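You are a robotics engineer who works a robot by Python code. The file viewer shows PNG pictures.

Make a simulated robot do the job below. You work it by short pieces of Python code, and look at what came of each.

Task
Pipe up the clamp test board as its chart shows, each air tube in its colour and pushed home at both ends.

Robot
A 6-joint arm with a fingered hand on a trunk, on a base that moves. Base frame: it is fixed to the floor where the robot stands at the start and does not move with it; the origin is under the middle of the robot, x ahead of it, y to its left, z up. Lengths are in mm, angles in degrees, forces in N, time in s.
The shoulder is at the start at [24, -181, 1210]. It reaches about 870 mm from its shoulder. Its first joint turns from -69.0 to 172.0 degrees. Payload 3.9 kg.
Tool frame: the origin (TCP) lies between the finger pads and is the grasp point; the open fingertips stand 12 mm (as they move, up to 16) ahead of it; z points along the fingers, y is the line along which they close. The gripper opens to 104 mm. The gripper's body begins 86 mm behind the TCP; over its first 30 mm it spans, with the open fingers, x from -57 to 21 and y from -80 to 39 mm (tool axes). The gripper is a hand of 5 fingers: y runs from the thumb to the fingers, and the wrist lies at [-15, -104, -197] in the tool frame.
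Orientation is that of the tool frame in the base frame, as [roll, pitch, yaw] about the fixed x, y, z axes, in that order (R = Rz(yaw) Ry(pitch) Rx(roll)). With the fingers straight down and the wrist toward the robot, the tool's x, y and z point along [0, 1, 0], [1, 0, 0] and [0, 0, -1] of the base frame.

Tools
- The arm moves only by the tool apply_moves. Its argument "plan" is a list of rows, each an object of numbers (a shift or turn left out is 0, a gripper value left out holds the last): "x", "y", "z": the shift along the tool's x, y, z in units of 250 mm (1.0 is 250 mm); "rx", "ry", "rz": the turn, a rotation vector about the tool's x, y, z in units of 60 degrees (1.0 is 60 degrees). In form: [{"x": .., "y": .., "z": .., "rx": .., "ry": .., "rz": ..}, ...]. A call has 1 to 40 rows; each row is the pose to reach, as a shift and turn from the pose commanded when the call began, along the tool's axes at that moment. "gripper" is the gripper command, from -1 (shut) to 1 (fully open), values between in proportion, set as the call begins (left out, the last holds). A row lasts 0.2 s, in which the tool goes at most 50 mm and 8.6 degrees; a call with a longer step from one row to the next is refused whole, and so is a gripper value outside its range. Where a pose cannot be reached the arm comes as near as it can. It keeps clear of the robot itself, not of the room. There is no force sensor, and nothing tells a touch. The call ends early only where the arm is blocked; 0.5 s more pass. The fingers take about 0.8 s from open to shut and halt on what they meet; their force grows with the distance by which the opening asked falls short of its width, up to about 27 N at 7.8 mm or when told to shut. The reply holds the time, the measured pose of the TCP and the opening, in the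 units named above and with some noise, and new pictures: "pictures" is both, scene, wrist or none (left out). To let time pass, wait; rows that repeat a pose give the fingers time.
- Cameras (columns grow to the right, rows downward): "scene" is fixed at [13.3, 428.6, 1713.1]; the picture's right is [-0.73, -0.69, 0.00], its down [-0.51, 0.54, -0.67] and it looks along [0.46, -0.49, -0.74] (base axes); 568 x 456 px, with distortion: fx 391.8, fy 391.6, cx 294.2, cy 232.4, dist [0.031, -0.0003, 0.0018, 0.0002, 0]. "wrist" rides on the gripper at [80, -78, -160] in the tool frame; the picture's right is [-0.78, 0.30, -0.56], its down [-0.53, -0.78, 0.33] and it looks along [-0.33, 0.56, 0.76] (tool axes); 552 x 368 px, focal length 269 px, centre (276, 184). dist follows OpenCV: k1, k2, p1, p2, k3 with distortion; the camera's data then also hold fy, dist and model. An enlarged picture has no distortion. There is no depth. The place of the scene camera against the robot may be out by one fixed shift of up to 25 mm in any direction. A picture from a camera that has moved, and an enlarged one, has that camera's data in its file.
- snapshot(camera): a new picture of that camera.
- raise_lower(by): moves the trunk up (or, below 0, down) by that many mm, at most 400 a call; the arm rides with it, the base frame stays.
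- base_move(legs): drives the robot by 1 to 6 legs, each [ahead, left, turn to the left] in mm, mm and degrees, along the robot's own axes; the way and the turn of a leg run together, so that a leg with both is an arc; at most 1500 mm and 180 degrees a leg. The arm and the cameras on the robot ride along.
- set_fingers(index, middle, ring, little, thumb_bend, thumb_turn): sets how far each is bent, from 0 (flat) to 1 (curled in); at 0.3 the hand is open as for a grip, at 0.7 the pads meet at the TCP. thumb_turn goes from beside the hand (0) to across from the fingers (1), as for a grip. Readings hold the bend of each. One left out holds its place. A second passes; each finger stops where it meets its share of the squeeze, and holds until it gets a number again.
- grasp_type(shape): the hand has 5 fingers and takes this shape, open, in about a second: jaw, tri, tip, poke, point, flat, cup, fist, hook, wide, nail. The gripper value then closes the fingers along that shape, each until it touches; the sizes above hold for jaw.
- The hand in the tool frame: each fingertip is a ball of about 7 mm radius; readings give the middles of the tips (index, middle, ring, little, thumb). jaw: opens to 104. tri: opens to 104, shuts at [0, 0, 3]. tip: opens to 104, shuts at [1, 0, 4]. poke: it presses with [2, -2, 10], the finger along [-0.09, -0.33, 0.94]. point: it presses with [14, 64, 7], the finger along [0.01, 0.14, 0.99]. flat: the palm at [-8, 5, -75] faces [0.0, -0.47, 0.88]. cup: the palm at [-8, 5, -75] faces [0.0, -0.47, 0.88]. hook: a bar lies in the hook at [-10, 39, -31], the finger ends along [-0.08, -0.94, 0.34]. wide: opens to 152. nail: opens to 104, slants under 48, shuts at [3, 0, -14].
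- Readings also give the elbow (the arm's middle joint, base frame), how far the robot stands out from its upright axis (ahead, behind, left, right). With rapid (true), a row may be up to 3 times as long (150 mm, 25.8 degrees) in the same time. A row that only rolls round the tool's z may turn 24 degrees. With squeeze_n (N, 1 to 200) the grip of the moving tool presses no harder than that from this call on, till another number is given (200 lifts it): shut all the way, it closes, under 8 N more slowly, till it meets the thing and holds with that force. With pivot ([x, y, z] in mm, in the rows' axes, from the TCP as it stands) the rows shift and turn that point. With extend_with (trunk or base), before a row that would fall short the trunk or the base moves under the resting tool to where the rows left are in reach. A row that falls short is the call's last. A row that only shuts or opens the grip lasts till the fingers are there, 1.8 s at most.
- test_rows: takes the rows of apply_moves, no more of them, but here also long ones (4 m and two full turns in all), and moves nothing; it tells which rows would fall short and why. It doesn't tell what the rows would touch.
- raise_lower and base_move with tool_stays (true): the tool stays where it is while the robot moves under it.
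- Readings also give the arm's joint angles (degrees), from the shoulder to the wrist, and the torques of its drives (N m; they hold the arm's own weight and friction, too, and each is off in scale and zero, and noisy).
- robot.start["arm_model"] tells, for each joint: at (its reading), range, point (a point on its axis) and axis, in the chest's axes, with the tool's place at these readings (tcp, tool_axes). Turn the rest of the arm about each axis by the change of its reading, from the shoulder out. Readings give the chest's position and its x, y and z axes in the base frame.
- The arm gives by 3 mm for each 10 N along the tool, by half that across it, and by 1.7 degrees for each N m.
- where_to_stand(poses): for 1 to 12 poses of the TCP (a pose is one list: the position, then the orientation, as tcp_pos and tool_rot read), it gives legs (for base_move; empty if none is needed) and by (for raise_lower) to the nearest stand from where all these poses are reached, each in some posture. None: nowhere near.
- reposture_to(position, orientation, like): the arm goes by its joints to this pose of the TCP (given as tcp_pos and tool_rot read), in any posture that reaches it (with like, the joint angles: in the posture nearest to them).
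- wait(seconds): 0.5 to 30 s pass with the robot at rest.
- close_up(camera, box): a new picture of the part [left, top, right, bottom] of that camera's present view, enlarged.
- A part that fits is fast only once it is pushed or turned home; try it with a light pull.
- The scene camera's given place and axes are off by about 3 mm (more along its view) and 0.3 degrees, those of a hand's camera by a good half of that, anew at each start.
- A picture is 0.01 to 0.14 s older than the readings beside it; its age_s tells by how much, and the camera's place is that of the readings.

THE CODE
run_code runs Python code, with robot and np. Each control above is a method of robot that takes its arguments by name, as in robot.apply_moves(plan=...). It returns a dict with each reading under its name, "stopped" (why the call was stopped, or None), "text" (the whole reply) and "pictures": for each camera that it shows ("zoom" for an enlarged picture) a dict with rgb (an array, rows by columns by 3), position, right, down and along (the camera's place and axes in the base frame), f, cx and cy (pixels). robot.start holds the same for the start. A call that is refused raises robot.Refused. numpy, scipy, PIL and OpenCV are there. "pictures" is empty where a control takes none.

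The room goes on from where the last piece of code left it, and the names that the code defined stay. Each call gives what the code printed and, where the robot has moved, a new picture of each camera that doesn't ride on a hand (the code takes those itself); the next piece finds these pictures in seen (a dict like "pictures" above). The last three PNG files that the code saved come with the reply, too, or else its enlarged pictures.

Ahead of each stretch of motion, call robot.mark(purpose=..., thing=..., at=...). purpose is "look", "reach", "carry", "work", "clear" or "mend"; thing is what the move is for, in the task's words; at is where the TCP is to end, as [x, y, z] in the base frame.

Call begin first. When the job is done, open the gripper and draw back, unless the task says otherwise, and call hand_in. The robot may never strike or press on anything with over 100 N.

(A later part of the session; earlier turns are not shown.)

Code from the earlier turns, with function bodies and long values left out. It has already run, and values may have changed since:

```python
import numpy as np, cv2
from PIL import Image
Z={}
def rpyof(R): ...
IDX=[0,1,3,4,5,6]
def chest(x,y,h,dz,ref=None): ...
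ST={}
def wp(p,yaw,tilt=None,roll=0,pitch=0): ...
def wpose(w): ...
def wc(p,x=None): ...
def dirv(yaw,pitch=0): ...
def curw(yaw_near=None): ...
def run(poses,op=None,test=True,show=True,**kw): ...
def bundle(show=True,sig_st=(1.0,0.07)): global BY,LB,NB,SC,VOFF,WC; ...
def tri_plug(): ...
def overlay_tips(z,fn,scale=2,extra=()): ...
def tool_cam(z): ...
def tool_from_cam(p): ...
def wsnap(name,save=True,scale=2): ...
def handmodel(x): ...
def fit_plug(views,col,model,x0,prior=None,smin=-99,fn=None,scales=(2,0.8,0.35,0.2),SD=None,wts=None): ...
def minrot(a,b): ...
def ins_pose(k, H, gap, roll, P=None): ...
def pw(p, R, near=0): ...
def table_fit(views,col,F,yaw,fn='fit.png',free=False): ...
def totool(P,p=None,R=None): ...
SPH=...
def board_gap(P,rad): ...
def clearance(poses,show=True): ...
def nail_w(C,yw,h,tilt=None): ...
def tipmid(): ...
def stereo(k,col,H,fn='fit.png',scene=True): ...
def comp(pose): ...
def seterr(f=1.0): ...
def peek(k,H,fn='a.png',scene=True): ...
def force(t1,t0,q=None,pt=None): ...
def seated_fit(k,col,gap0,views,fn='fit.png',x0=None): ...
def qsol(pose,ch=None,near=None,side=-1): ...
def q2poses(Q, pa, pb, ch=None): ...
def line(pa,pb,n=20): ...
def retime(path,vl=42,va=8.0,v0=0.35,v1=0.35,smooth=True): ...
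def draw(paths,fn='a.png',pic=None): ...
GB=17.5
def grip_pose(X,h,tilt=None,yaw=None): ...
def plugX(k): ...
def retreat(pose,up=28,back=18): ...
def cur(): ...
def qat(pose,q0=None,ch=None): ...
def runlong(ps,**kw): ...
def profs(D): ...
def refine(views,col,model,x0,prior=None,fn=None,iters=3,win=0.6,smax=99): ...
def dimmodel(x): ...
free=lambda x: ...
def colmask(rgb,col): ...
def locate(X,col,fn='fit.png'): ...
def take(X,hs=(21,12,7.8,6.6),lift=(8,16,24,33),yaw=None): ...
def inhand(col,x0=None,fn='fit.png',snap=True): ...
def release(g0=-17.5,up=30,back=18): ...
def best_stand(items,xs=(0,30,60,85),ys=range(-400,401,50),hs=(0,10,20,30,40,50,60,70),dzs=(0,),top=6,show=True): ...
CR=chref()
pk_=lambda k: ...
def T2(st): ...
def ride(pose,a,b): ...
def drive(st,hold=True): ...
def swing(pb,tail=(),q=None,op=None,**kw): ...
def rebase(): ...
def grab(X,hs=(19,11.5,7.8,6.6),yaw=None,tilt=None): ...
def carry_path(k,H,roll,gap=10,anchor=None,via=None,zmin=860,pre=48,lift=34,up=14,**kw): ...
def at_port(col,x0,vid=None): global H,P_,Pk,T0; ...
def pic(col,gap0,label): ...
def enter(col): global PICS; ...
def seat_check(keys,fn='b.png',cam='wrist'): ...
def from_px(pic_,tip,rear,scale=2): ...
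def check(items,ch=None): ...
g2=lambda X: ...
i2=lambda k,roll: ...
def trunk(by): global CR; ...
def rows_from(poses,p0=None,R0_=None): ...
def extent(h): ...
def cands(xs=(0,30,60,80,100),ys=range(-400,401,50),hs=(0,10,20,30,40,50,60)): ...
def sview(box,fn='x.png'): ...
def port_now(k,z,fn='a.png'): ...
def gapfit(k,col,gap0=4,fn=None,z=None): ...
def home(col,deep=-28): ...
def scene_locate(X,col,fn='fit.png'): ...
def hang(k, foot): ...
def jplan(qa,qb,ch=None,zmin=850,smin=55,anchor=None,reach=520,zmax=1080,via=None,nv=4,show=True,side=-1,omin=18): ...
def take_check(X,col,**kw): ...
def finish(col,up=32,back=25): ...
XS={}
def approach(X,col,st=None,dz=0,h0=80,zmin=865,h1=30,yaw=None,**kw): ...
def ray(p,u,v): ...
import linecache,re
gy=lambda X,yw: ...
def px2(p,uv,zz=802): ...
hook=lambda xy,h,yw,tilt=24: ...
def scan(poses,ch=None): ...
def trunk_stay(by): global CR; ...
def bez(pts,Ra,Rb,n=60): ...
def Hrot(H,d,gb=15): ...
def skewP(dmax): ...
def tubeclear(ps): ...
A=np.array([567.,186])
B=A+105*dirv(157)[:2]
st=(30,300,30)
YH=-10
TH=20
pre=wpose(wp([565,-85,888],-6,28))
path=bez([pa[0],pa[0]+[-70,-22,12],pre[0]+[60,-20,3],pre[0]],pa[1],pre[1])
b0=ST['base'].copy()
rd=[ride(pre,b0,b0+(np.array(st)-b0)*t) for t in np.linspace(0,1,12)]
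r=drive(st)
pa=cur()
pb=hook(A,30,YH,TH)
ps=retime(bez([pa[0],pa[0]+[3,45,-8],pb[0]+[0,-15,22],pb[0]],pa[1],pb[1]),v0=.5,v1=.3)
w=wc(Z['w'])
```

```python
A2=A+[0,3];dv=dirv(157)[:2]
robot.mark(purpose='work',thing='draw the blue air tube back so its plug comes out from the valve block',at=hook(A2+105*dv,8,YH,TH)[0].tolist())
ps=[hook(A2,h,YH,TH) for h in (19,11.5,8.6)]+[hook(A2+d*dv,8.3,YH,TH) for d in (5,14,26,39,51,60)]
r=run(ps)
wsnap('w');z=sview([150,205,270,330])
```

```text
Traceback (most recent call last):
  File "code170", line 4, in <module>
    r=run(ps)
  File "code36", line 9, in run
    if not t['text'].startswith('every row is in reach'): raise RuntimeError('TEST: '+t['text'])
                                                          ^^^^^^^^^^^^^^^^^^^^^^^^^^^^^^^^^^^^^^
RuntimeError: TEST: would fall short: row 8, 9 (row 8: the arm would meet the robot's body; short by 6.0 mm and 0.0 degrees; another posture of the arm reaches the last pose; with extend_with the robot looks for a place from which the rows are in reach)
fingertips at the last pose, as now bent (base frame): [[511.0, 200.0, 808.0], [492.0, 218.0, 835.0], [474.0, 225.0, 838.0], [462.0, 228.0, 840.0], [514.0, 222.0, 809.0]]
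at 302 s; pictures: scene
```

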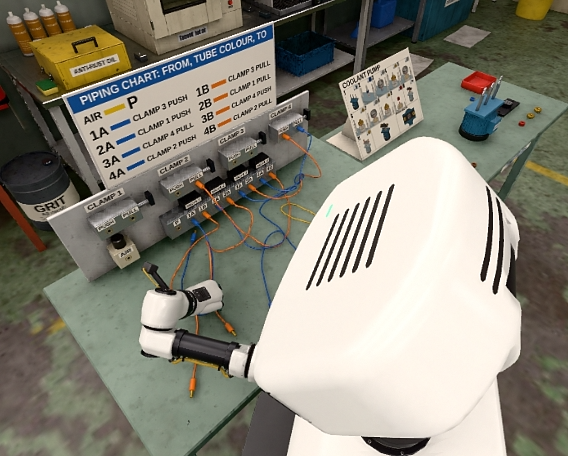

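```python
def tr(poses):
    t=robot.test_rows(plan=rows_from(poses,ST['cp'],ST['cR']))['text'];return t.split('\n')[0][:130]
for ang in (157,165):
  for y0,y1 in ((-10,10),(-5,25),(0,40),(5,55),(10,70)):
    for tl in (20,26):
        dv=dirv(ang)[:2];ds=(5,14,26,39,51,63,76,88,98,104)
        ps=[hook(A2,h,YH+(y0-YH)*f,tl) for h,f in ((19,.4),(11.5,.8),(8.6,1))]+[hook(A2+d*dv,8.3,y0+(y1-y0)*(i+1)/10,tl) for i,d in enumerate(ds)]+[hook(A2+96*dv,30,y1,tl)]
        q=qsol(ps[-2]);print(ang,y0,y1,tl,None if q is None else np.round(q[IDX]).astype(int),tr(ps))
```

```text
157 -10 10 20 [ -6 -12  97 -53 -86 117] would fall short: row 8, 9, 10, 11, 12, 13, 14 (row 8: the arm would meet the robot's body; short by 7.0 mm and 1.0 degrees; anoth
157 -10 10 26 [ -9 -13  97 -57 -80 122] would fall short: row 7, 8, 9, 10, 11, 12, 13, 14 (row 7: the arm would meet the robot's body; short by 9.0 mm and 1.0 degrees; an
157 -5 25 20 [-11 -11 102 -50 -76 105] would fall short: row 7, 8, 9, 10, 11, 12, 13, 14 (row 7: the arm would meet the robot's body; short by 7.0 mm and 2.0 degrees; an
157 -5 25 26 [-14 -11 103 -52 -70 110] would fall short: row 6, 7, 8, 9, 10, 11, 12, 13, 14 (row 6: the arm would meet the robot's body; short by 4.0 mm and 1.0 degrees;
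157 0 40 20 [-16  -8 107 -43 -67  92] would fall short: row 7, 8, 9, 10, 11, 12, 13, 14 (row 7: the arm would meet the robot's body; short by 14.0 mm and 4.0 degrees; a
157 0 40 26 [-19  -7 108 -43 -61  97] would fall short: row 6, 7, 8, 9, 10, 11, 12, 13, 14 (row 6: the arm would meet the robot's body; short by 10.0 mm and 3.0 degrees
157 5 55 20 [-19  -3 111 -32 -61  78] would fall short: row 7, 8, 9, 10, 11, 12, 13, 14 (row 7: the arm would meet the robot's body; short by 17.0 mm and 6.0 degrees; t
157 5 55 26 [-22  -1 112 -30 -54  84] would fall short: row 6, 7, 8, 9, 10, 11, 12, 13, 14 (row 6: the arm would meet the robot's body; short by 14.0 mm and 6.0 degrees
157 10 70 20 [-22   4 115 -18 -56  65] would fall short: row 8, 9, 10, 11, 12, 13 (row 8: the arm would meet the robot's body; short by 13.0 mm and 6.0 degrees; another 
157 10 70 26 [-25   6 115 -15 -49  70] every row is in reach
165 -10 10 20 [ -8 -11  99 -52 -86 117] would fall short: row 8, 9, 10, 11, 12, 13, 14 (row 8: the arm would meet the robot's body; short by 9.0 mm and 2.0 degrees; anoth
165 -10 10 26 [-11 -12  99 -55 -80 122] would fall short: row 7, 8, 9, 10, 11, 12, 13, 14 (row 7: the arm would meet the robot's body; short by 9.0 mm and 1.0 degrees; an
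165 -5 25 20 [-13  -9 104 -48 -76 105] would fall short: row 7, 8, 9, 10, 11, 12, 13, 14 (row 7: the arm would meet the robot's body; short by 8.0 mm and 2.0 degrees; an
165 -5 25 26 [-16 -10 105 -50 -70 110] would fall short: row 6, 7, 8, 9, 10, 11, 12, 13, 14 (row 6: the arm would meet the robot's body; short by 6.0 mm and 2.0 degrees;
165 0 40 20 [-18  -6 109 -41 -67  92] would fall short: row 7, 8, 9, 10, 11, 12, 13, 14 (row 7: the arm would meet the robot's body; short by 14.0 mm and 4.0 degrees; a
165 0 40 26 [-21  -5 109 -42 -61  98] would fall short: row 6, 7, 8, 9, 10, 11, 12, 13, 14 (row 6: the arm would meet the robot's body; short by 10.0 mm and 3.0 degrees
165 5 55 20 [-21  -1 113 -30 -60  80] would fall short: row 7, 8, 9, 10, 11, 12, 13, 14 (row 7: the arm would meet the robot's body; short by 17.0 mm and 6.0 degrees; t
165 5 55 26 [-24   1 113 -29 -54  85] would fall short: row 6, 7, 8, 9, 10, 11, 12, 13, 14 (row 6: the arm would meet the robot's body; short by 13.0 mm and 6.0 degrees
165 10 70 20 [-24   6 116 -17 -55  67] every row is in reach
165 10 70 26 [-27   9 115 -14 -48  72] every row is in reach
at 302 s; pictures: scene
```

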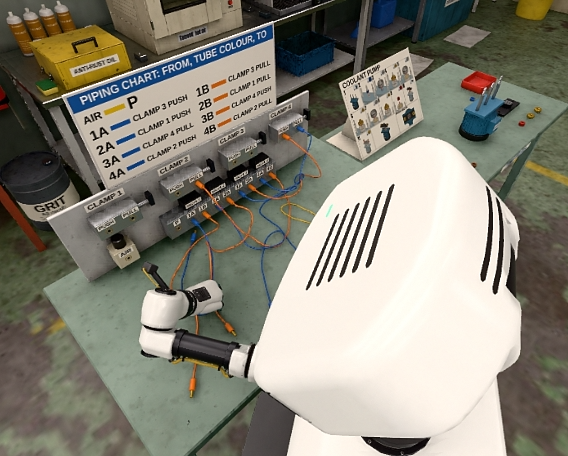

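```python
for ang in (157,168):
  for y0,y1,tl in ((-20,-25,20),(-25,-35,20),(-25,-35,12),(-20,-25,10),(-15,-15,8),(-30,-45,15)):
        dv=dirv(ang)[:2];ds=(5,14,26,39,51,63,76,88,98,104)
        ps=[hook(A2,h,YH+(y0-YH)*f,TH+(tl-TH)*f) for h,f in ((19,.4),(11.5,.8),(8.6,1))]+[hook(A2+d*dv,8.3,y0+(y1-y0)*(i+1)/10,tl) for i,d in enumerate(ds)]+[hook(A2+96*dv,30,y1,tl)]
        q=qsol(ps[-2]);print(ang,y0,y1,tl,None if q is None else np.round(q[IDX]).astype(int),tr(ps))
```

```text
157 -20 -25 20 [   7  -10   83  -47 -110  147] would fall short: row 11, 12, 13, 14 (row 11: the arm would meet the robot's body; short by 6.0 mm and 0.0 degrees; the last pose 
157 -25 -35 20 None would fall short: row 12, 13, 14 (row 12: joint 5 at its end (1 is at the shoulder); short by 7.0 mm and 1.0 degrees; the last pos
157 -25 -35 12 None would fall short: row 7, 8, 9, 10, 11, 12, 13, 14 (row 7: joint 5 at its end (1 is at the shoulder); short by 8.0 mm and 1.0 degre
157 -20 -25 10 None would fall short: row 10, 11, 12, 13, 14 (row 10: joint 5 at its end (1 is at the shoulder); short by 13.0 mm and 1.0 degrees; the
157 -15 -15 8 [   8   -8   86  -41 -113  131] would fall short: row 12, 13, 14 (row 12: the arm would meet the robot's body; short by 5.0 mm and 0.0 degrees; the last pose is i
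157 -30 -45 15 None would fall short: row 6, 7, 8, 9, 10, 11, 12, 13, 14 (row 6: joint 5 at its end (1 is at the shoulder); short by 6.0 mm and 1.0 de
168 -20 -25 20 [   5   -9   86  -46 -111  145] would fall short: row 10, 11, 12, 13, 14 (row 10: the arm would meet the robot's body; short by 11.0 mm and 0.0 degrees; no clear 
168 -25 -35 20 None would fall short: row 12, 13, 14 (row 12: joint 5 at its end (1 is at the shoulder); short by 11.0 mm and 1.0 degrees; the last po
168 -25 -35 12 None would fall short: row 7, 8, 9, 10, 11, 12, 13, 14 (row 7: joint 5 at its end (1 is at the shoulder); short by 11.0 mm and 1.0 degr
168 -20 -25 10 None would fall short: row 9, 10, 11, 12, 13, 14 (row 9: joint 5 at its end (1 is at the shoulder); short by 10.0 mm and 1.0 degrees; t
168 -15 -15 8 [   6   -6   89  -39 -114  130] would fall short: row 12, 13, 14 (row 12: the arm would meet the robot's body; short by 12.0 mm and 0.0 degrees; no clear posture 
168 -30 -45 15 None would fall short: row 6, 7, 8, 9, 10, 11, 12, 13, 14 (row 6: joint 5 at its end (1 is at the shoulder); short by 8.0 mm and 1.0 de
at 302 s; pictures: scene
```

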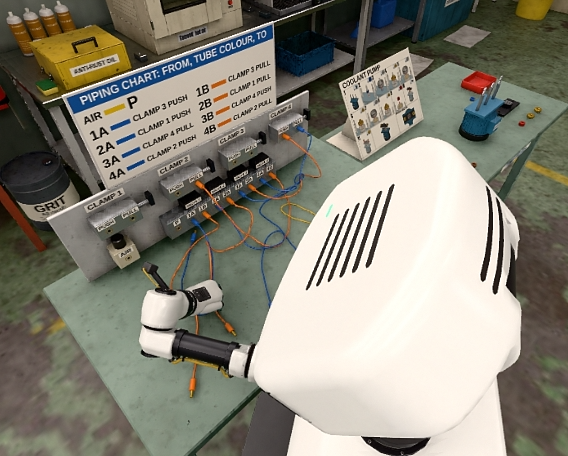

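```python
best=[]
for ang in (151,155):
  for y1 in (-12,-17,-22):
    for tl in (8,12,16):
        dv=dirv(ang)[:2];ds=(5,14,26,39,51,63,72,80,86,92,98,104)
        ps=[hook(A2,h,YH+(y1-YH)*f,TH+(tl-TH)*f) for h,f in ((19,.3),(11.5,.6),(8.6,.8))]+[hook(A2+d*dv,8.3,y1,tl) for d in ds]
        t=tr(ps);m=re.search(r'short: row (\d+)',t);n=int(m.group(1))-5 if m else 11
        best.append((ds[n],ang,y1,tl,t[-60:]))
for b_ in sorted(best,reverse=True)[:6]: print(b_)
```

```text
(104, 155, -17, 8, 'every row is in reach')
(104, 155, -22, 12, 'every row is in reach')
(104, 151, -17, 8, 'every row is in reach')
(104, 151, -22, 12, 'every row is in reach')
(98, 151, -12, 8, ' short by 4.0 mm and 0.0 degrees; the last pose is in reach ')
(98, 151, -17, 12, ' short by 3.0 mm and 0.0 degrees; the last pose is in reach ')
at 302 s; pictures: scene
```

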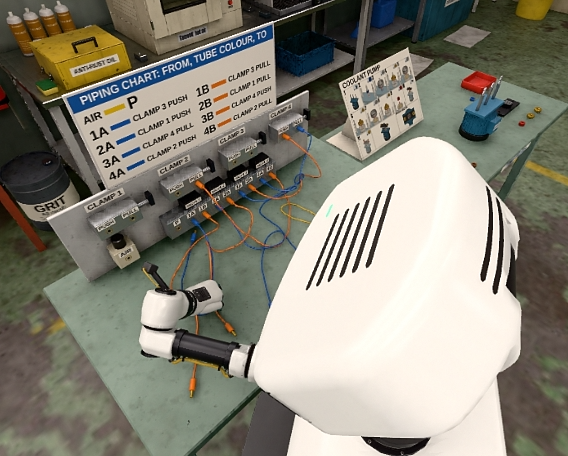

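```python
dv=dirv(154)[:2];Y1,T1=-21,12
ps=[hook(A2,h,YH+(Y1-YH)*f,TH+(T1-TH)*f) for h,f in ((19,.35),(11.5,.7),(8.3,1))]+[hook(A2+d*dv,7.9,Y1,T1) for d in (5,14,26,39,51,60)]
r=run(ps)
wsnap('w');z=sview([150,205,270,330])
```

```text
t 304.5 stop None tcp [514.4 214.  794.2] err [ 0.7 -0.2  1. ] [-0.1 -0.1 -0.2] open 7.0 [3.0, 11.7, -13.2] [3.7, -9.3, -14.2] q [  14   -4   78  -37 -114  139]
x (453, 568, 3) 1423.7 588.6 99.4
at 305 s; pictures: scene, w.png, x.png
```

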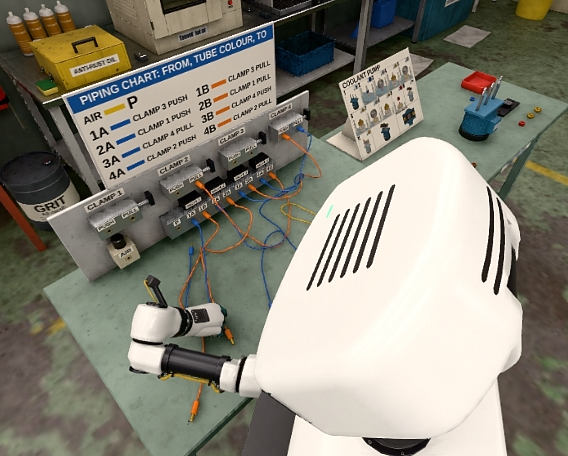

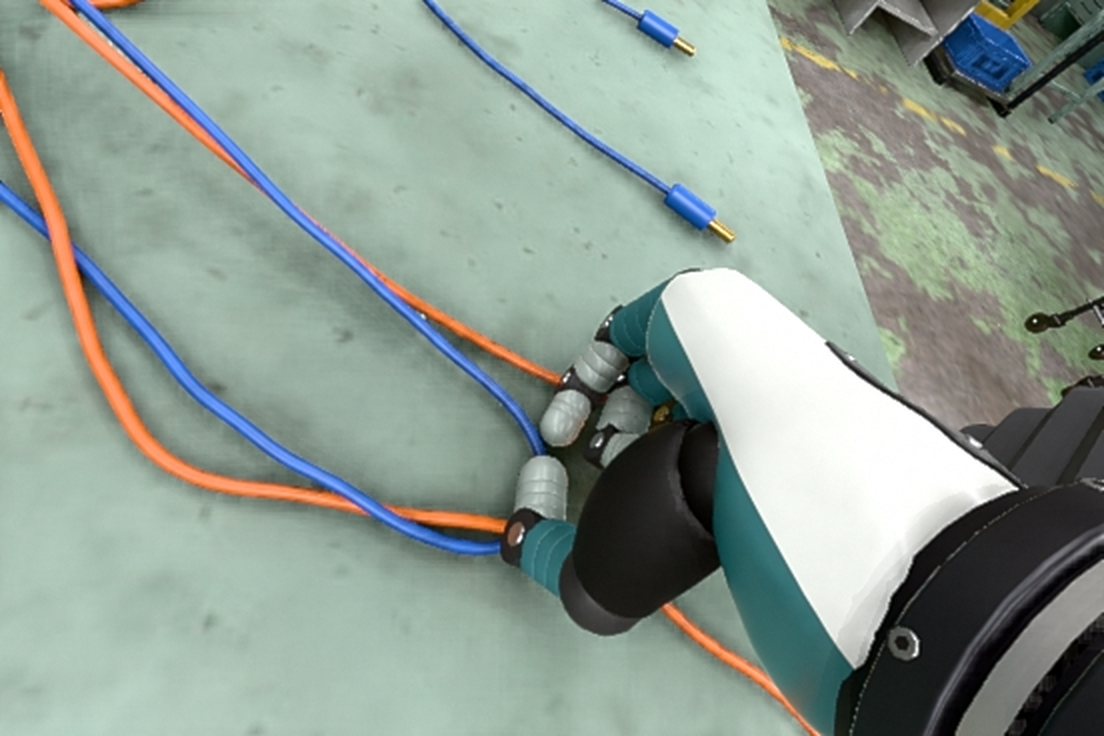

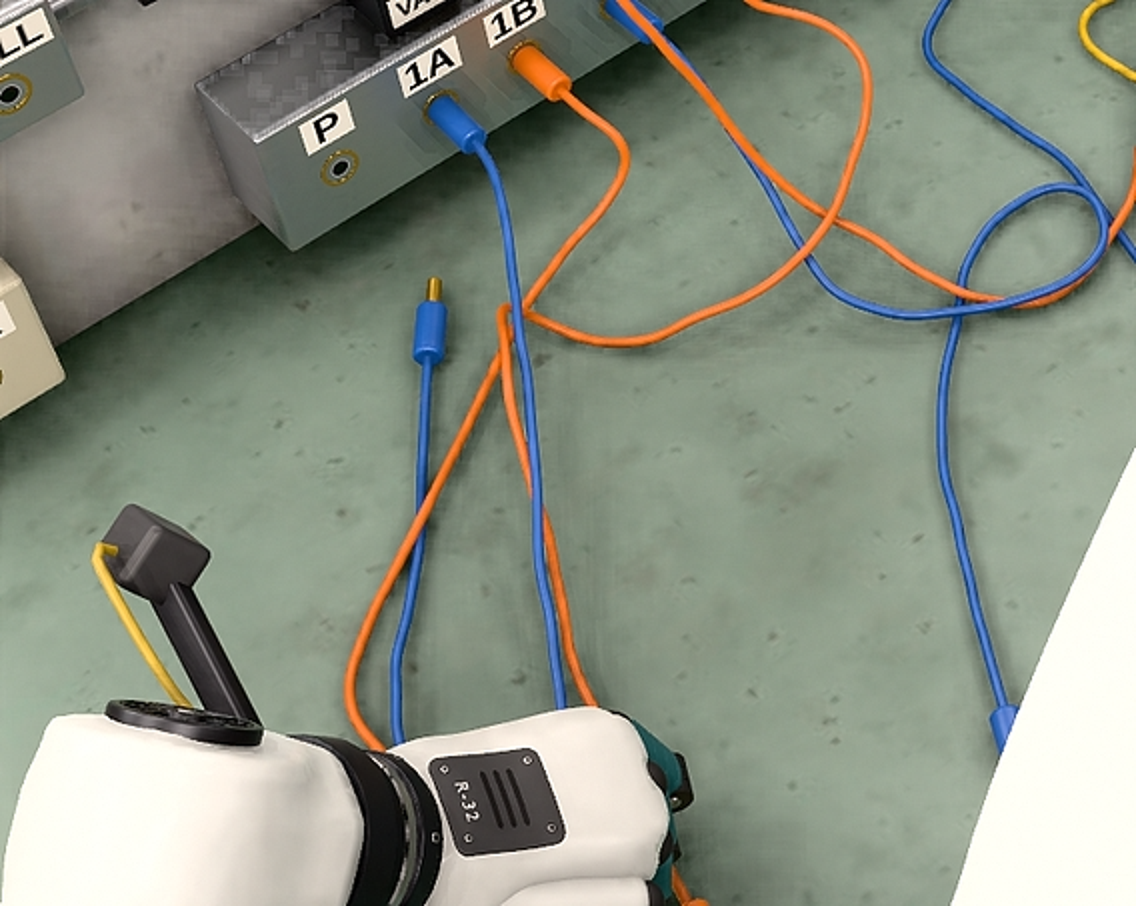

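```python
zs=z
XS['B1a']=scene_locate(from_px(zs,(434,280),(428,360)),'B',fn='a.png')
z2=sview([150,350,250,440],fn='b.png')
print('O1',[np.round(px2(zs,uv,zz)).tolist() for uv,zz in [((625,160),835),((530,310),812),((470,420),808),((420,525),806),((375,610),802),((350,700),802)]])
print('B1',[np.round(px2(zs,uv,zz)).tolist() for uv,zz in [((426,400),803),((420,525),802),((397,670),802),((515,280),835),((535,500),812),((555,690),803)]])
print('O2',[np.round(px2(zs,uv,zz)).tolist() for uv,zz in [((640,342),803),((505,312),825),((520,450),812),((560,600),802),((590,700),802)]])
```

```text
scene plug [750.   90.9 319.6] [155]
x (453, 568, 3) 2002.0 761.4 -596.1
O1 [[734.0, -3.0, 835.0], [716.0, 66.0, 812.0], [691.0, 116.0, 808.0], [666.0, 160.0, 806.0], [649.0, 194.0, 802.0], [623.0, 224.0, 802.0]]
B1 [[716.0, 120.0, 803.0], [669.0, 158.0, 802.0], [621.0, 204.0, 802.0], [715.0, 69.0, 835.0], [639.0, 124.0, 812.0], [571.0, 170.0, 803.0]]
O2 [[677.0, 42.0, 803.0], [713.0, 79.0, 825.0], [662.0, 113.0, 812.0], [602.0, 143.0, 802.0], [559.0, 163.0, 802.0]]
at 305 s; pictures: a.png, b.png
```

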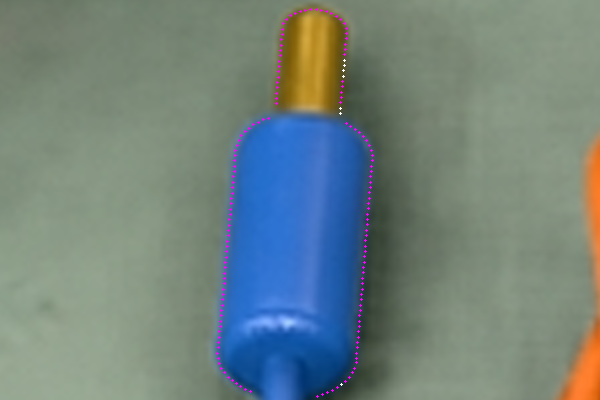

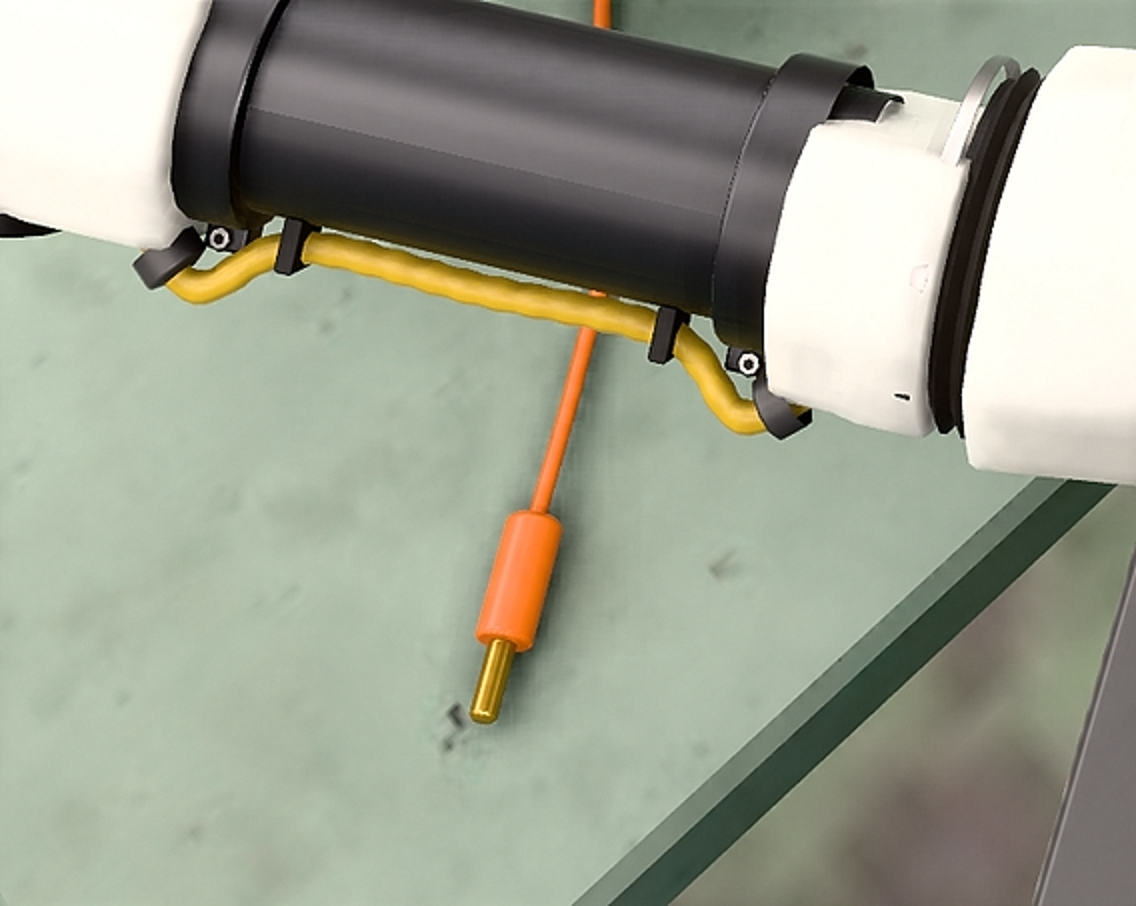

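```python
r=run([hook(A2+d*dv,7.9,Y1,T1) for d in (64,68,69.5)])
XS['B1a']=X=scene_locate(XS['B1a']-np.r_[17*dirv(XS['B1a'][3]),0,0],'B',fn='a.png')
zs=sview([150,205,270,330])
for yw in (-32,-27,-22):
    for tl in (30,27):
        print(yw,tl,end=' ');clearance([grip_pose(X,h,tl,yw) for h in (6.6,30)]);check([('   g',grip_pose(X,6.6,tl,yw))])
```

```text
t 306.0 stop None tcp [508.8 216.2 794.9] err [ 3.6 -2.2  1.7] [-0.1 -0.1 -0.3] open 7.3 [3.0, 11.7, -13.2] [3.8, -12.1, -15.3] q [  13   -5   80  -38 -114  139]
scene plug [746.1  94.5 321.7] [160]
x (453, 568, 3) 1423.7 588.6 99.4
-32 30 clear board/table {'cam': (9, 160), 'stalk': (44, 149), 'body': (64, 26), 'thumbbase': (42, 30), 'knuck': (87, 14), 'wrist': (50, 98), 'little': (110, -1), 'ring': (101, -1), 'mid': (92, 5)}
   g None
-32 27 clear board/table {'cam': (1, 160), 'stalk': (36, 151), 'body': (61, 29), 'thumbbase': (40, 31), 'knuck': (85, 16), 'wrist': (43, 103), 'little': (110, 2), 'ring': (101, 1), 'mid': (92, 6)}
   g None
-27 30 clear board/table {'cam': (16, 160), 'stalk': (52, 149), 'body': (68, 26), 'thumbbase': (47, 30), 'knuck': (86, 14), 'wrist': (62, 98), 'little': (111, -1), 'ring': (100, -1), 'mid': (90, 5)}
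   g None
-27 27 clear board/table {'cam': (8, 160), 'stalk': (45, 151), 'body': (65, 29), 'thumbbase': (45, 31), 'knuck': (84, 16), 'wrist': (55, 103), 'little': (111, 2), 'ring': (100, 1), 'mid': (90, 6)}
   g None
-22 30 clear board/table {'cam': (23, 160), 'stalk': (61, 149), 'body': (72, 26), 'thumbbase': (52, 30), 'knuck': (85, 14), 'wrist': (74, 98), 'little': (112, -1), 'ring': (99, -1), 'mid': (88, 5)}
   g (array([ 52,  13,   3, -41, -69, 161]), 'marg 1 sv 0.00')
-22 27 clear board/table {'cam': (14, 160), 'stalk': (53, 151), 'body': (68, 29), 'thumbbase': (50, 31), 'knuck': (83, 16), 'wrist': (66, 103), 'little': (111, 2), 'ring': (99, 1), 'mid': (87, 6)}
   g None
at 306 s; pictures: scene, a.png, x.png
```

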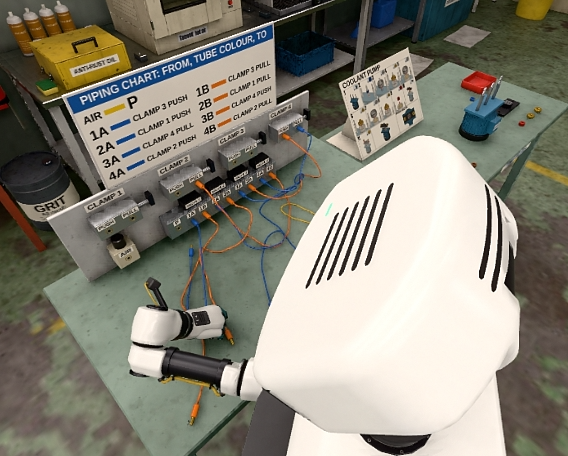

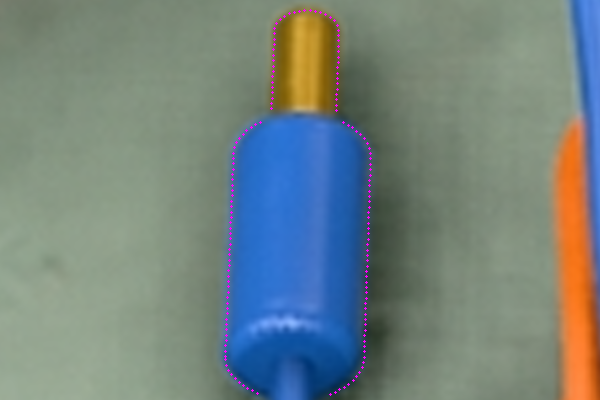

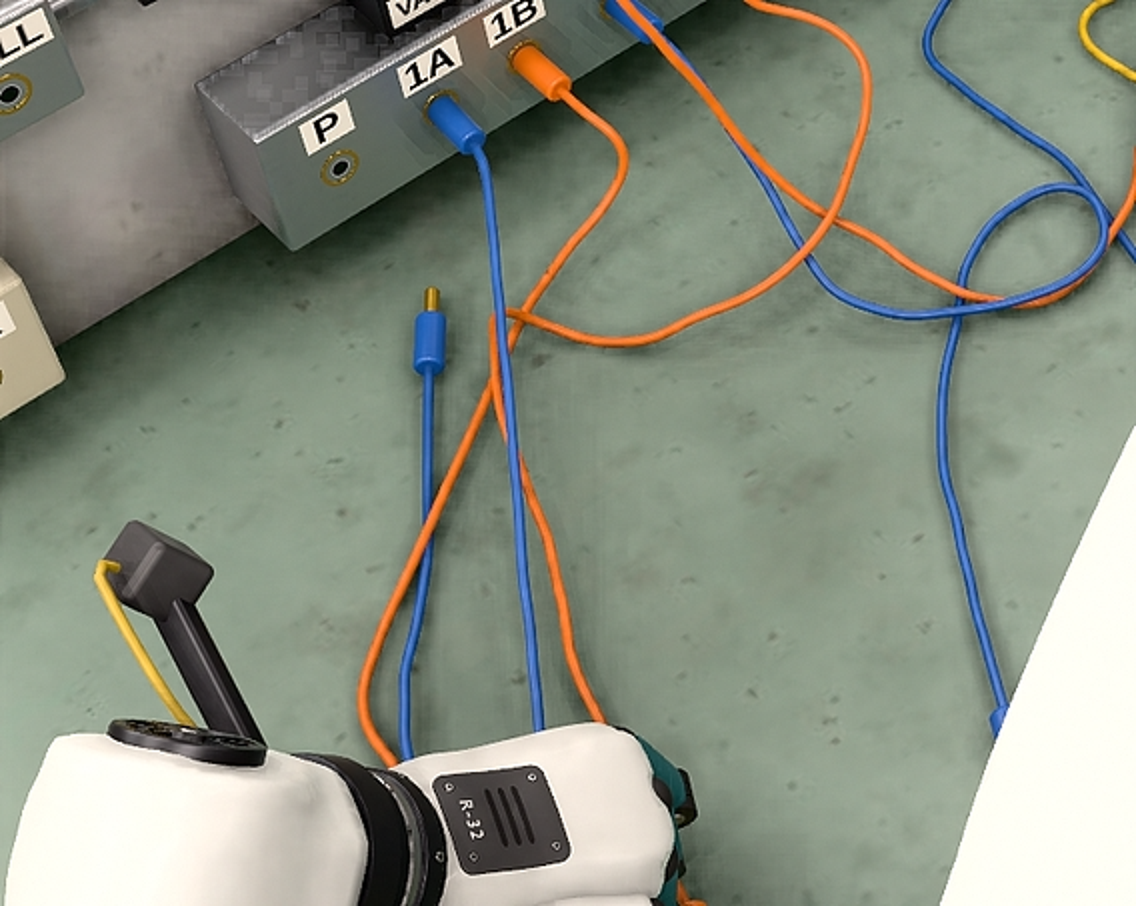

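```python
YW=-26;TL=29
for dz in (-50,-70,-90): 
    ch=chest(*ST['base'],dz,CR);check([('g',grip_pose(X,6.6,TL,YW)),('g30',grip_pose(X,30,TL,YW))]+[('C3push',p) for p in i2('C3push',15)],ch)
p1=hook(A2+60*dv,8.2,Y1,T1);p2=hook(A2+52*dv,11,Y1,T1+2);pb=grip_pose(X,95,TL,YW)
ps=[p1,p2]+retime(bez([p2[0],p2[0]+[35,-15,35],pb[0]+[-70,25,0],pb[0]],p2[1],pb[1]),v0=.3,v1=.35);clearance(ps);print(tr(ps))
```

```text
g (array([ 46,  14,  27, -34, -86, 152]), 'marg 20 sv 0.16')
g30 (array([ 44,  15,  35, -33, -91, 148]), 'marg 24 sv 0.22')
C3push (array([ 38,  52,  53,  13, -82, 109]), 'marg 33 sv 0.19')
C3push None
g (array([ 44,  15,  34, -34, -90, 149]), 'marg 23 sv 0.21')
g30 (array([ 43,  15,  40, -33, -94, 146]), 'marg 21 sv 0.25')
C3push (array([ 40,  53,  54,  13, -84, 108]), 'marg 31 sv 0.19')
C3push None
g (array([ 43,  15,  40, -33, -94, 146]), 'marg 21 sv 0.25')
g30 (array([ 43,  16,  45, -33, -97, 143]), 'marg 18 sv 0.28')
C3push (array([ 42,  53,  55,  13, -87, 107]), 'marg 28 sv 0.19')
C3push None
clear board/table {'cam': (54, 155), 'stalk': (67, 155), 'body': (68, 43), 'thumbbase': (47, 39), 'knuck': (85, 27), 'wrist': (69, 125), 'little': (111, 17), 'ring': (100, 11), 'mid': (90, 12)}
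every row is in reach
at 306 s; pictures: scene
```

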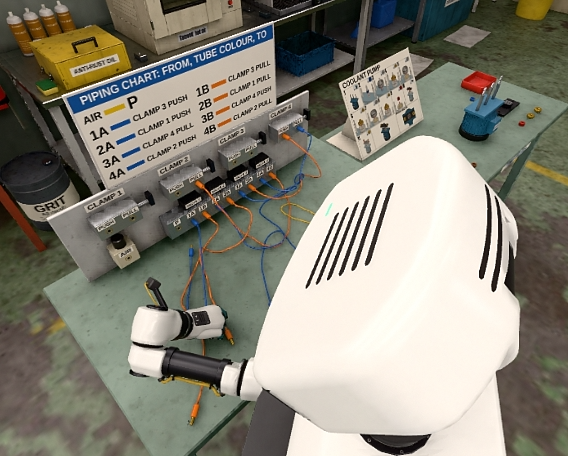

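```python
pb=grip_pose(X,76,TL,YW)
ps=[p1,p2]+retime(bez([p2[0],p2[0]+[35,-15,35],pb[0]+[-70,25,0],pb[0]],p2[1],pb[1]),v0=.3,v1=.35)
robot.mark(purpose='reach',thing='blue air tube plug for clamp 3 push',at=grip_pose(X,7,TL,YW)[0].tolist())
run(ps,op=22);trunk(-45)
X=locate(X,'B');Image.fromarray(Z['wh']['rgb']).resize((1104,736),Image.LANCZOS).save('w.png');rebase()
z=sview([150,250,290,430])
```

```text
t 308.7 stop None tcp [736.3  98.9 862.6] err [-0.4 -3.4  0.4] [-0.4 -0.2 -0.1] open 22.8 [2.1, 18.5, -12.7] [2.0, -19.0, -14.7] q [ 43  15  37 -34 -91 148]
t 309.9 stop None tcp [738.0, 100.0, 817.2] [179.8, -29.1, -26.0] open 22.8 idx [2.1, 18.5, -12.7] thumb [2.0, -19.0, -14.7] 
  q [42.5, 14.8, 0.0, 40.0, -33.5, -92.8, 147.3] base [28.8, 295.9, 30.4] chest [17.0, 284.8, 1241.1]
[ -15.8   -3.6 1241.1] [ 0.2  2.1 -0. ] [-344.0, 113.0]
plug [747.2  91.6 808.3 319.9   1.2] g 0.15 rms 0.091 [41] moved [ 1.2 -2.9  1.9 -1.7  1.2]
x (453, 568, 3) 996.0 471.7 -44.5
at 310 s; pictures: scene, fit.png, w.png, x.png
```

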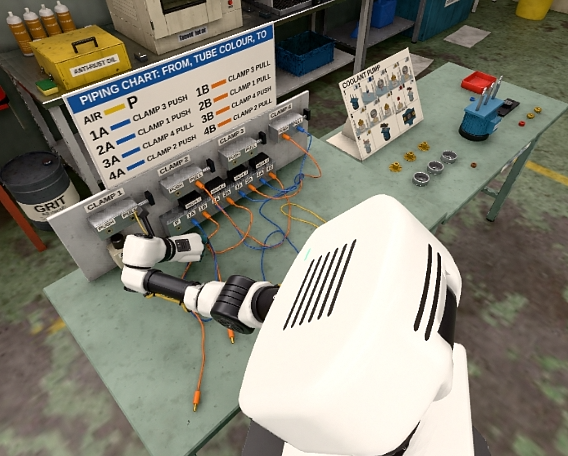

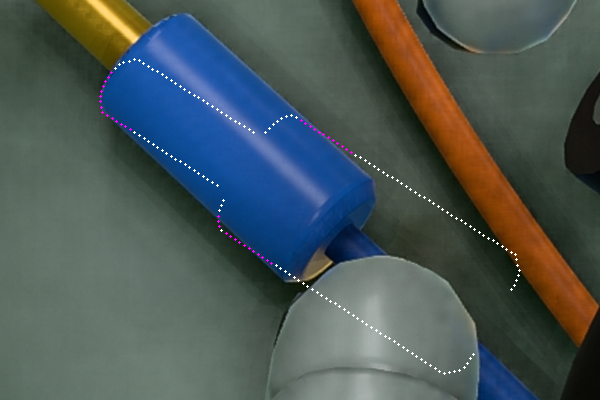

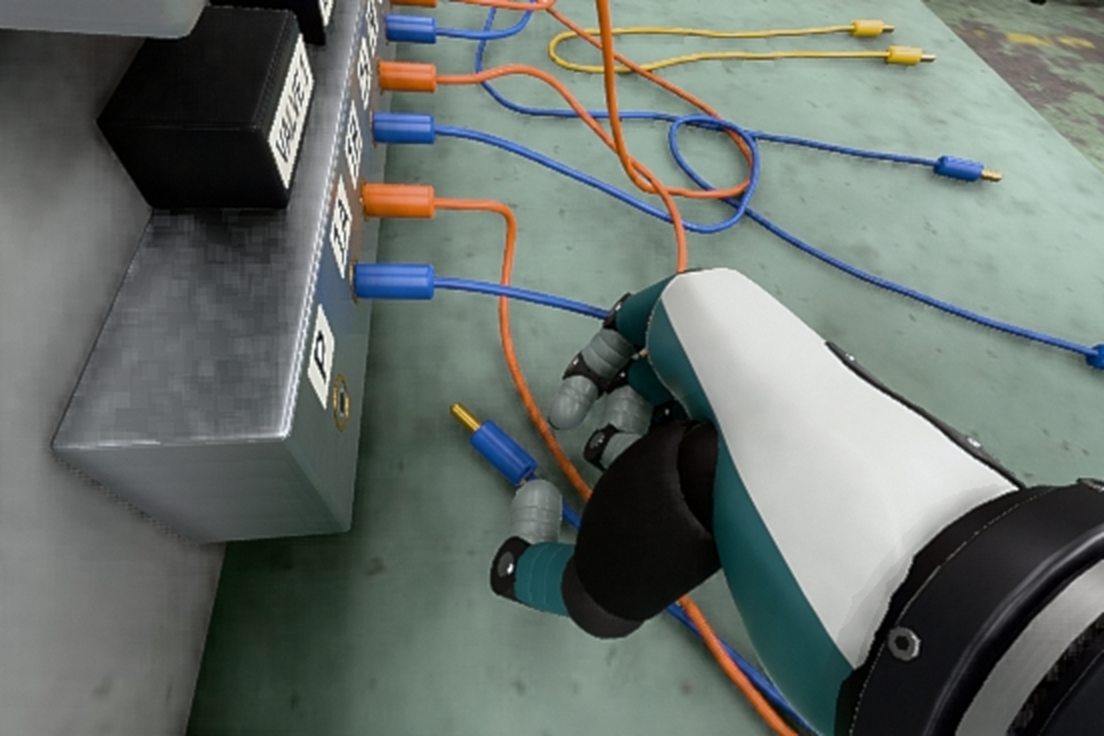

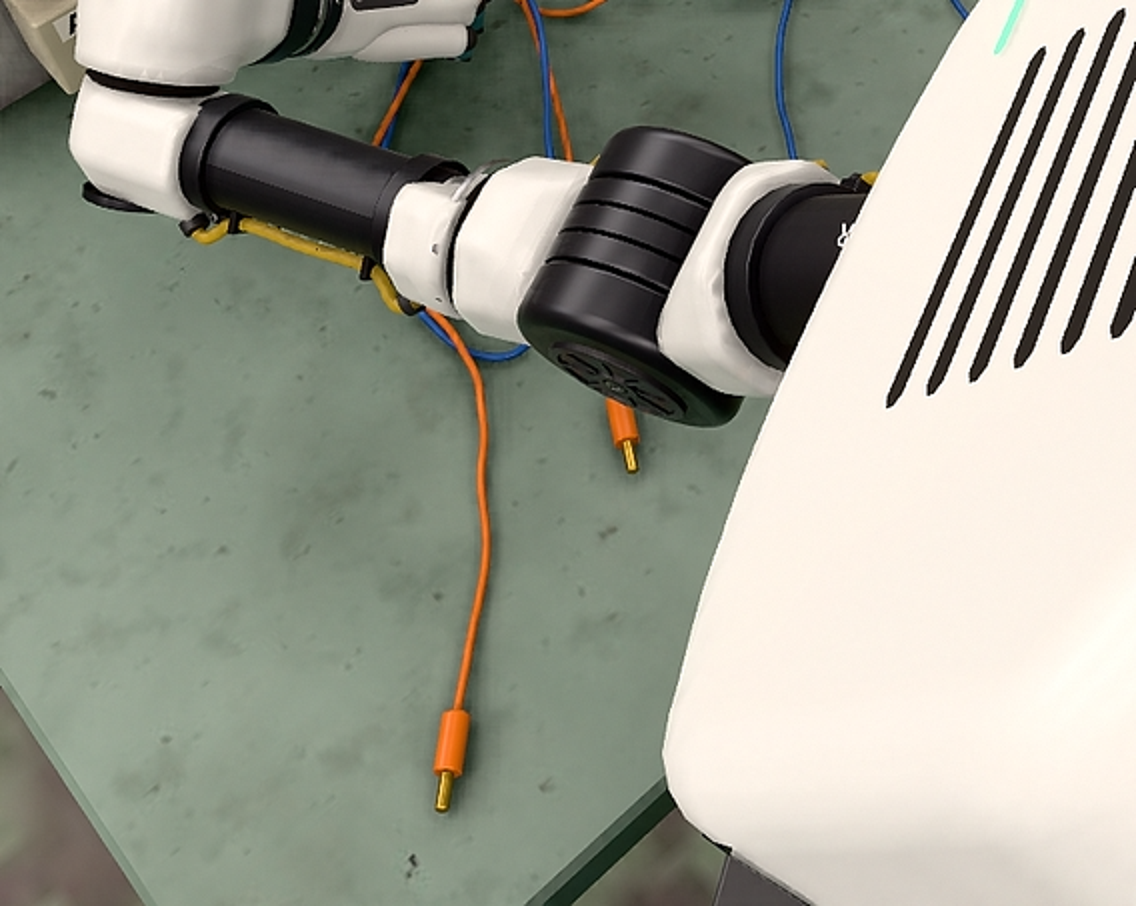

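```python
w=wc(Z['wh'])
X=locate(from_px(w,(453,406),(527,472)),'B');XS['B1a']=X
G=X[:3]-GB*dirv(X[3]);print('grip',G)
for uv in [(505,300),(512,365),(533,412),(555,450),(585,495),(690,608)]:
    print(uv,[ (zz,np.round(px2(w,uv,zz)[:2]).tolist(),'right %.0f fwd %.0f'%((px2(w,uv,zz)-G)@dirv(X[3]-90),(px2(w,uv,zz)-G)@dirv(X[3]))) for zz in (802,810)])
for yw in (-35,-30,-25,-20):
    print(yw,end=' ');clearance([grip_pose(X,h,30,yw) for h in (6.6,30)]);check([('   g',grip_pose(X,6.6,30,yw))])
z=sview([100,190,200,270])
```

```text
plug [756.1  78.  805.8 308.8  -0.5] g 0.98 rms 0.024 [178] moved [-0.4  0.8 -0.6 -1.1 -0.5]
grip [745.2  91.7 805.8]
(505, 300) [(802, [739.0, 7.0], 'right 58 fwd 62'), (810, [740.0, 14.0], 'right 53 fwd 58')]
(512, 365) [(802, [740.0, 44.0], 'right 34 fwd 34'), (810, [741.0, 50.0], 'right 30 fwd 30')]
(533, 412) [(802, [734.0, 69.0], 'right 23 fwd 11'), (810, [735.0, 73.0], 'right 20 fwd 8')]
(555, 450) [(802, [727.0, 87.0], 'right 17 fwd -7'), (810, [729.0, 90.0], 'right 14 fwd -9')]
(585, 495) [(802, [719.0, 107.0], 'right 11 fwd -28'), (810, [721.0, 110.0], 'right 8 fwd -29')]
(690, 608) [(802, [689.0, 152.0], 'right 6 fwd -82'), (810, [692.0, 152.0], 'right 3 fwd -81')]
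-35 clear board/table {'cam': (-8, 160), 'stalk': (25, 149), 'body': (48, 26), 'thumbbase': (26, 30), 'knuck': (73, 14), 'wrist': (29, 98), 'little': (96, -1), 'ring': (88, -1), 'mid': (80, 5)}
   g None
-30 clear board/table {'cam': (-1, 160), 'stalk': (34, 149), 'body': (52, 26), 'thumbbase': (31, 30), 'knuck': (73, 14), 'wrist': (41, 98), 'little': (97, -1), 'ring': (87, -1), 'mid': (78, 5)}
   g (array([ 58,  15,   4, -37, -77, 161]), 'marg 2 sv 0.00')
-25 clear board/table {'cam': (5, 160), 'stalk': (42, 149), 'body': (56, 26), 'thumbbase': (36, 30), 'knuck': (72, 14), 'wrist': (53, 98), 'little': (98, -1), 'ring': (86, -1), 'mid': (76, 5)}
   g (array([ 47,  16,  26, -35, -82, 152]), 'marg 20 sv 0.15')
-20 clear board/table {'cam': (13, 160), 'stalk': (51, 149), 'body': (60, 26), 'thumbbase': (41, 30), 'knuck': (71, 14), 'wrist': (65, 98), 'little': (98, -1), 'ring': (85, -1), 'mid': (73, 5)}
   g (array([ 42,  16,  35, -34, -82, 146]), 'marg 26 sv 0.21')
x (453, 568, 3) 2222.6 1097.4 240.3
at 310 s; pictures: fit.png, x.png
```

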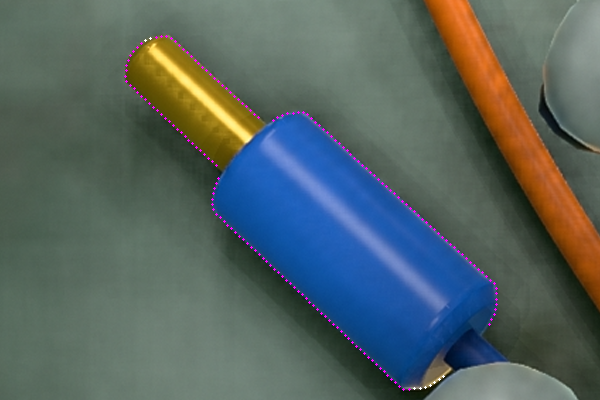

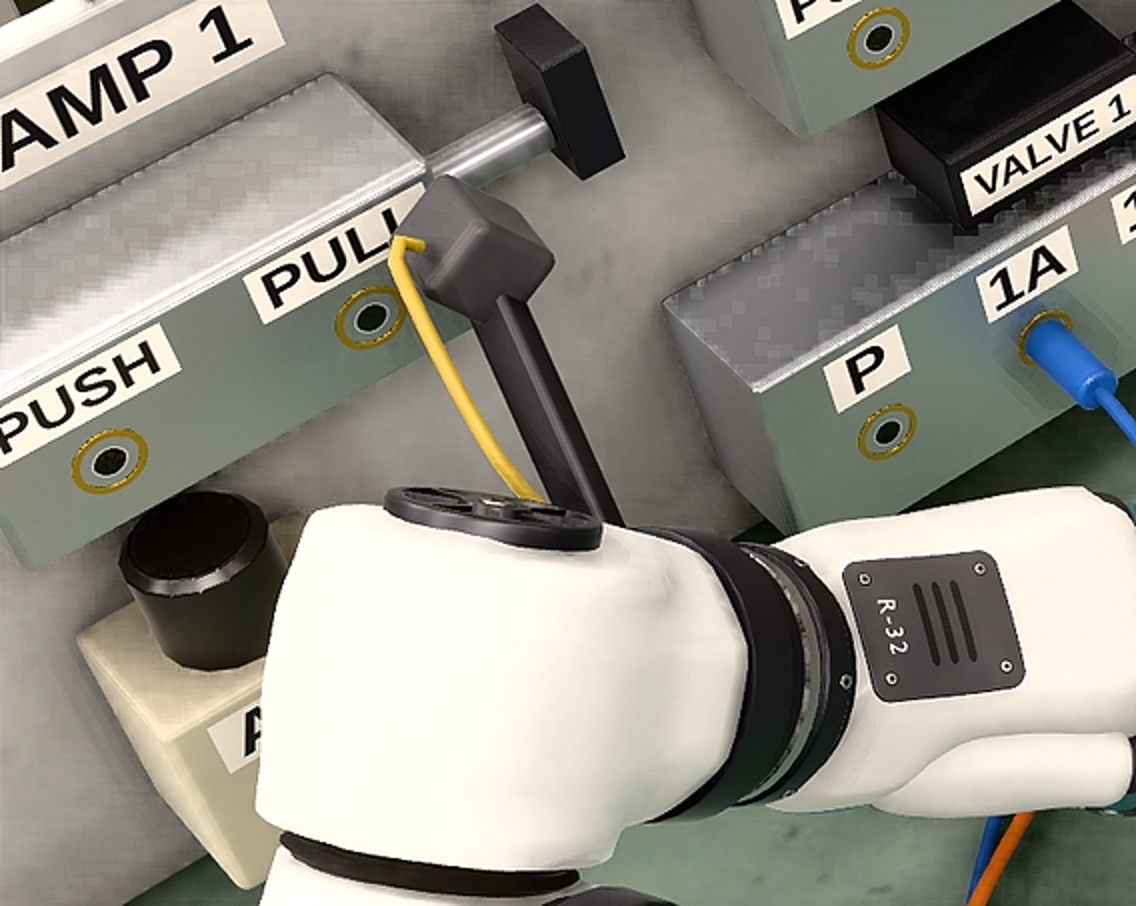

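```python
YW=-24
def gp(f,r_,h,yw=None,tl=30): return wpose(nail_w(G+f*dirv(X[3])+r_*dirv(X[3]-90),YW if yw is None else yw,h,tl))
ps=[gp(7,-1,21),gp(8,-1,12.5),gp(8,-1,8.2),gp(5,-0.6,7.4),gp(3.5,-0.3,6.7)];clearance(ps);check([(str(i),p) for i,p in enumerate(ps)])
run(ps,op=25.5)
wsnap('w')
```

```text
clear board/table {'cam': (1, 160), 'stalk': (38, 149), 'body': (51, 26), 'thumbbase': (31, 30), 'knuck': (66, 14), 'wrist': (50, 98), 'little': (92, -1), 'ring': (80, 0), 'mid': (69, 5)}
0 (array([ 46,  17,  30, -34, -84, 148]), 'marg 24 sv 0.18')
1 (array([ 47,  16,  26, -34, -82, 150]), 'marg 22 sv 0.15')
2 (array([ 48,  16,  24, -35, -81, 151]), 'marg 21 sv 0.14')
3 (array([ 47,  16,  26, -35, -81, 151]), 'marg 21 sv 0.15')
4 (array([ 46,  16,  26, -34, -82, 151]), 'marg 21 sv 0.15')
t 311.2 stop None tcp [752.7  85.9 795.7] err [ 0.4 -0.3  2.7] [-0.2  0.2 -0.1] open 25.5 [3.2, 19.3, -13.4] [1.1, -19.5, -14.8] q [ 46  16  27 -35 -83 150]
at 311 s; pictures: scene, w.png
```

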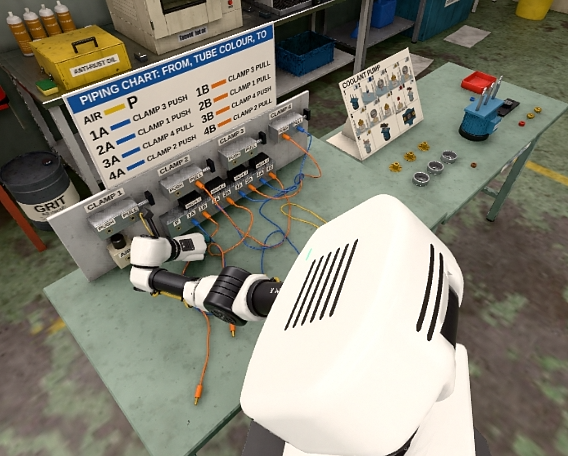

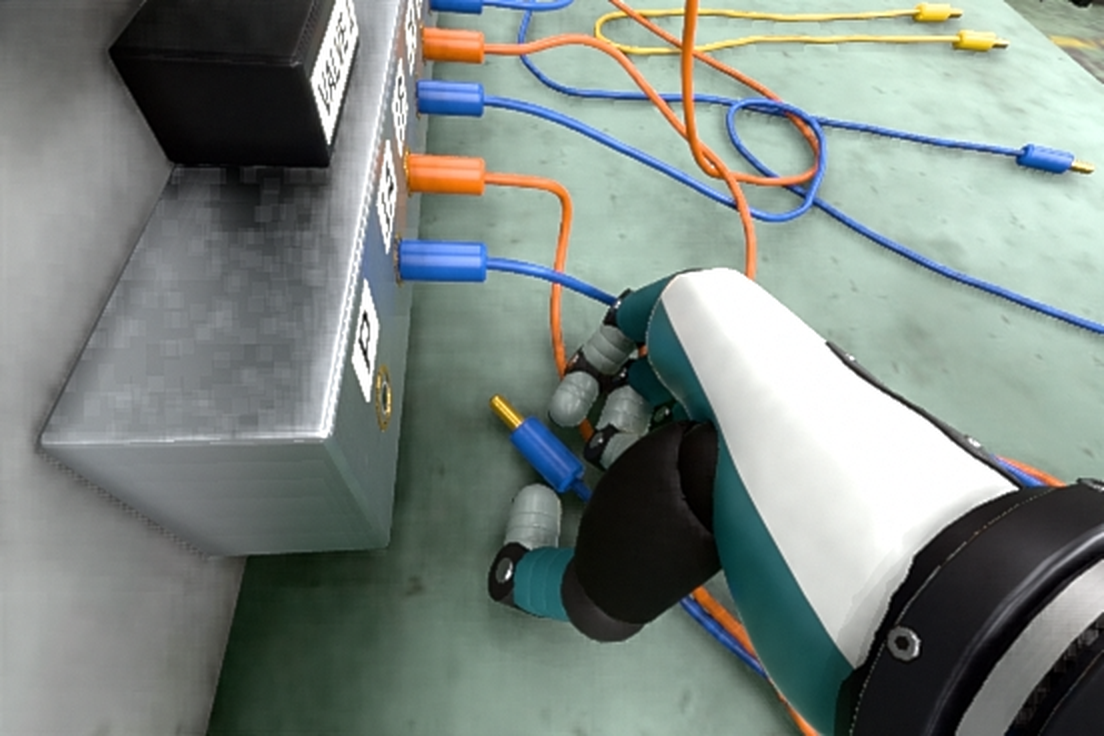

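```python
r=run([gp(2.5,-0.3,6.0)]*4,op=0,squeeze_n=5)
Hh=inhand('B',np.array([10.,0,12.5,-10,0]))
Image.fromarray(Z['wh']['rgb']).resize((1104,736),Image.LANCZOS).save('w.png')
```

```text
t 312.5 stop None tcp [751.1  87.2 795.2] err [-0.6  0.3  2.9] [ 0.   0.2 -0.1] open 11.2 [4.3, 7.2, -14.6] [1.1, -19.5, -14.8] q [ 46  16  29 -34 -84 150]
in hand [13.4, 2.1, 12.5, -14.7, -0.0] g 0.87 rms 0.043 [161] tip [28.9 -1.9 12.5] off tips [ 1.5  0.4 -1.6]
at 313 s; pictures: scene, fit.png, w.png
```

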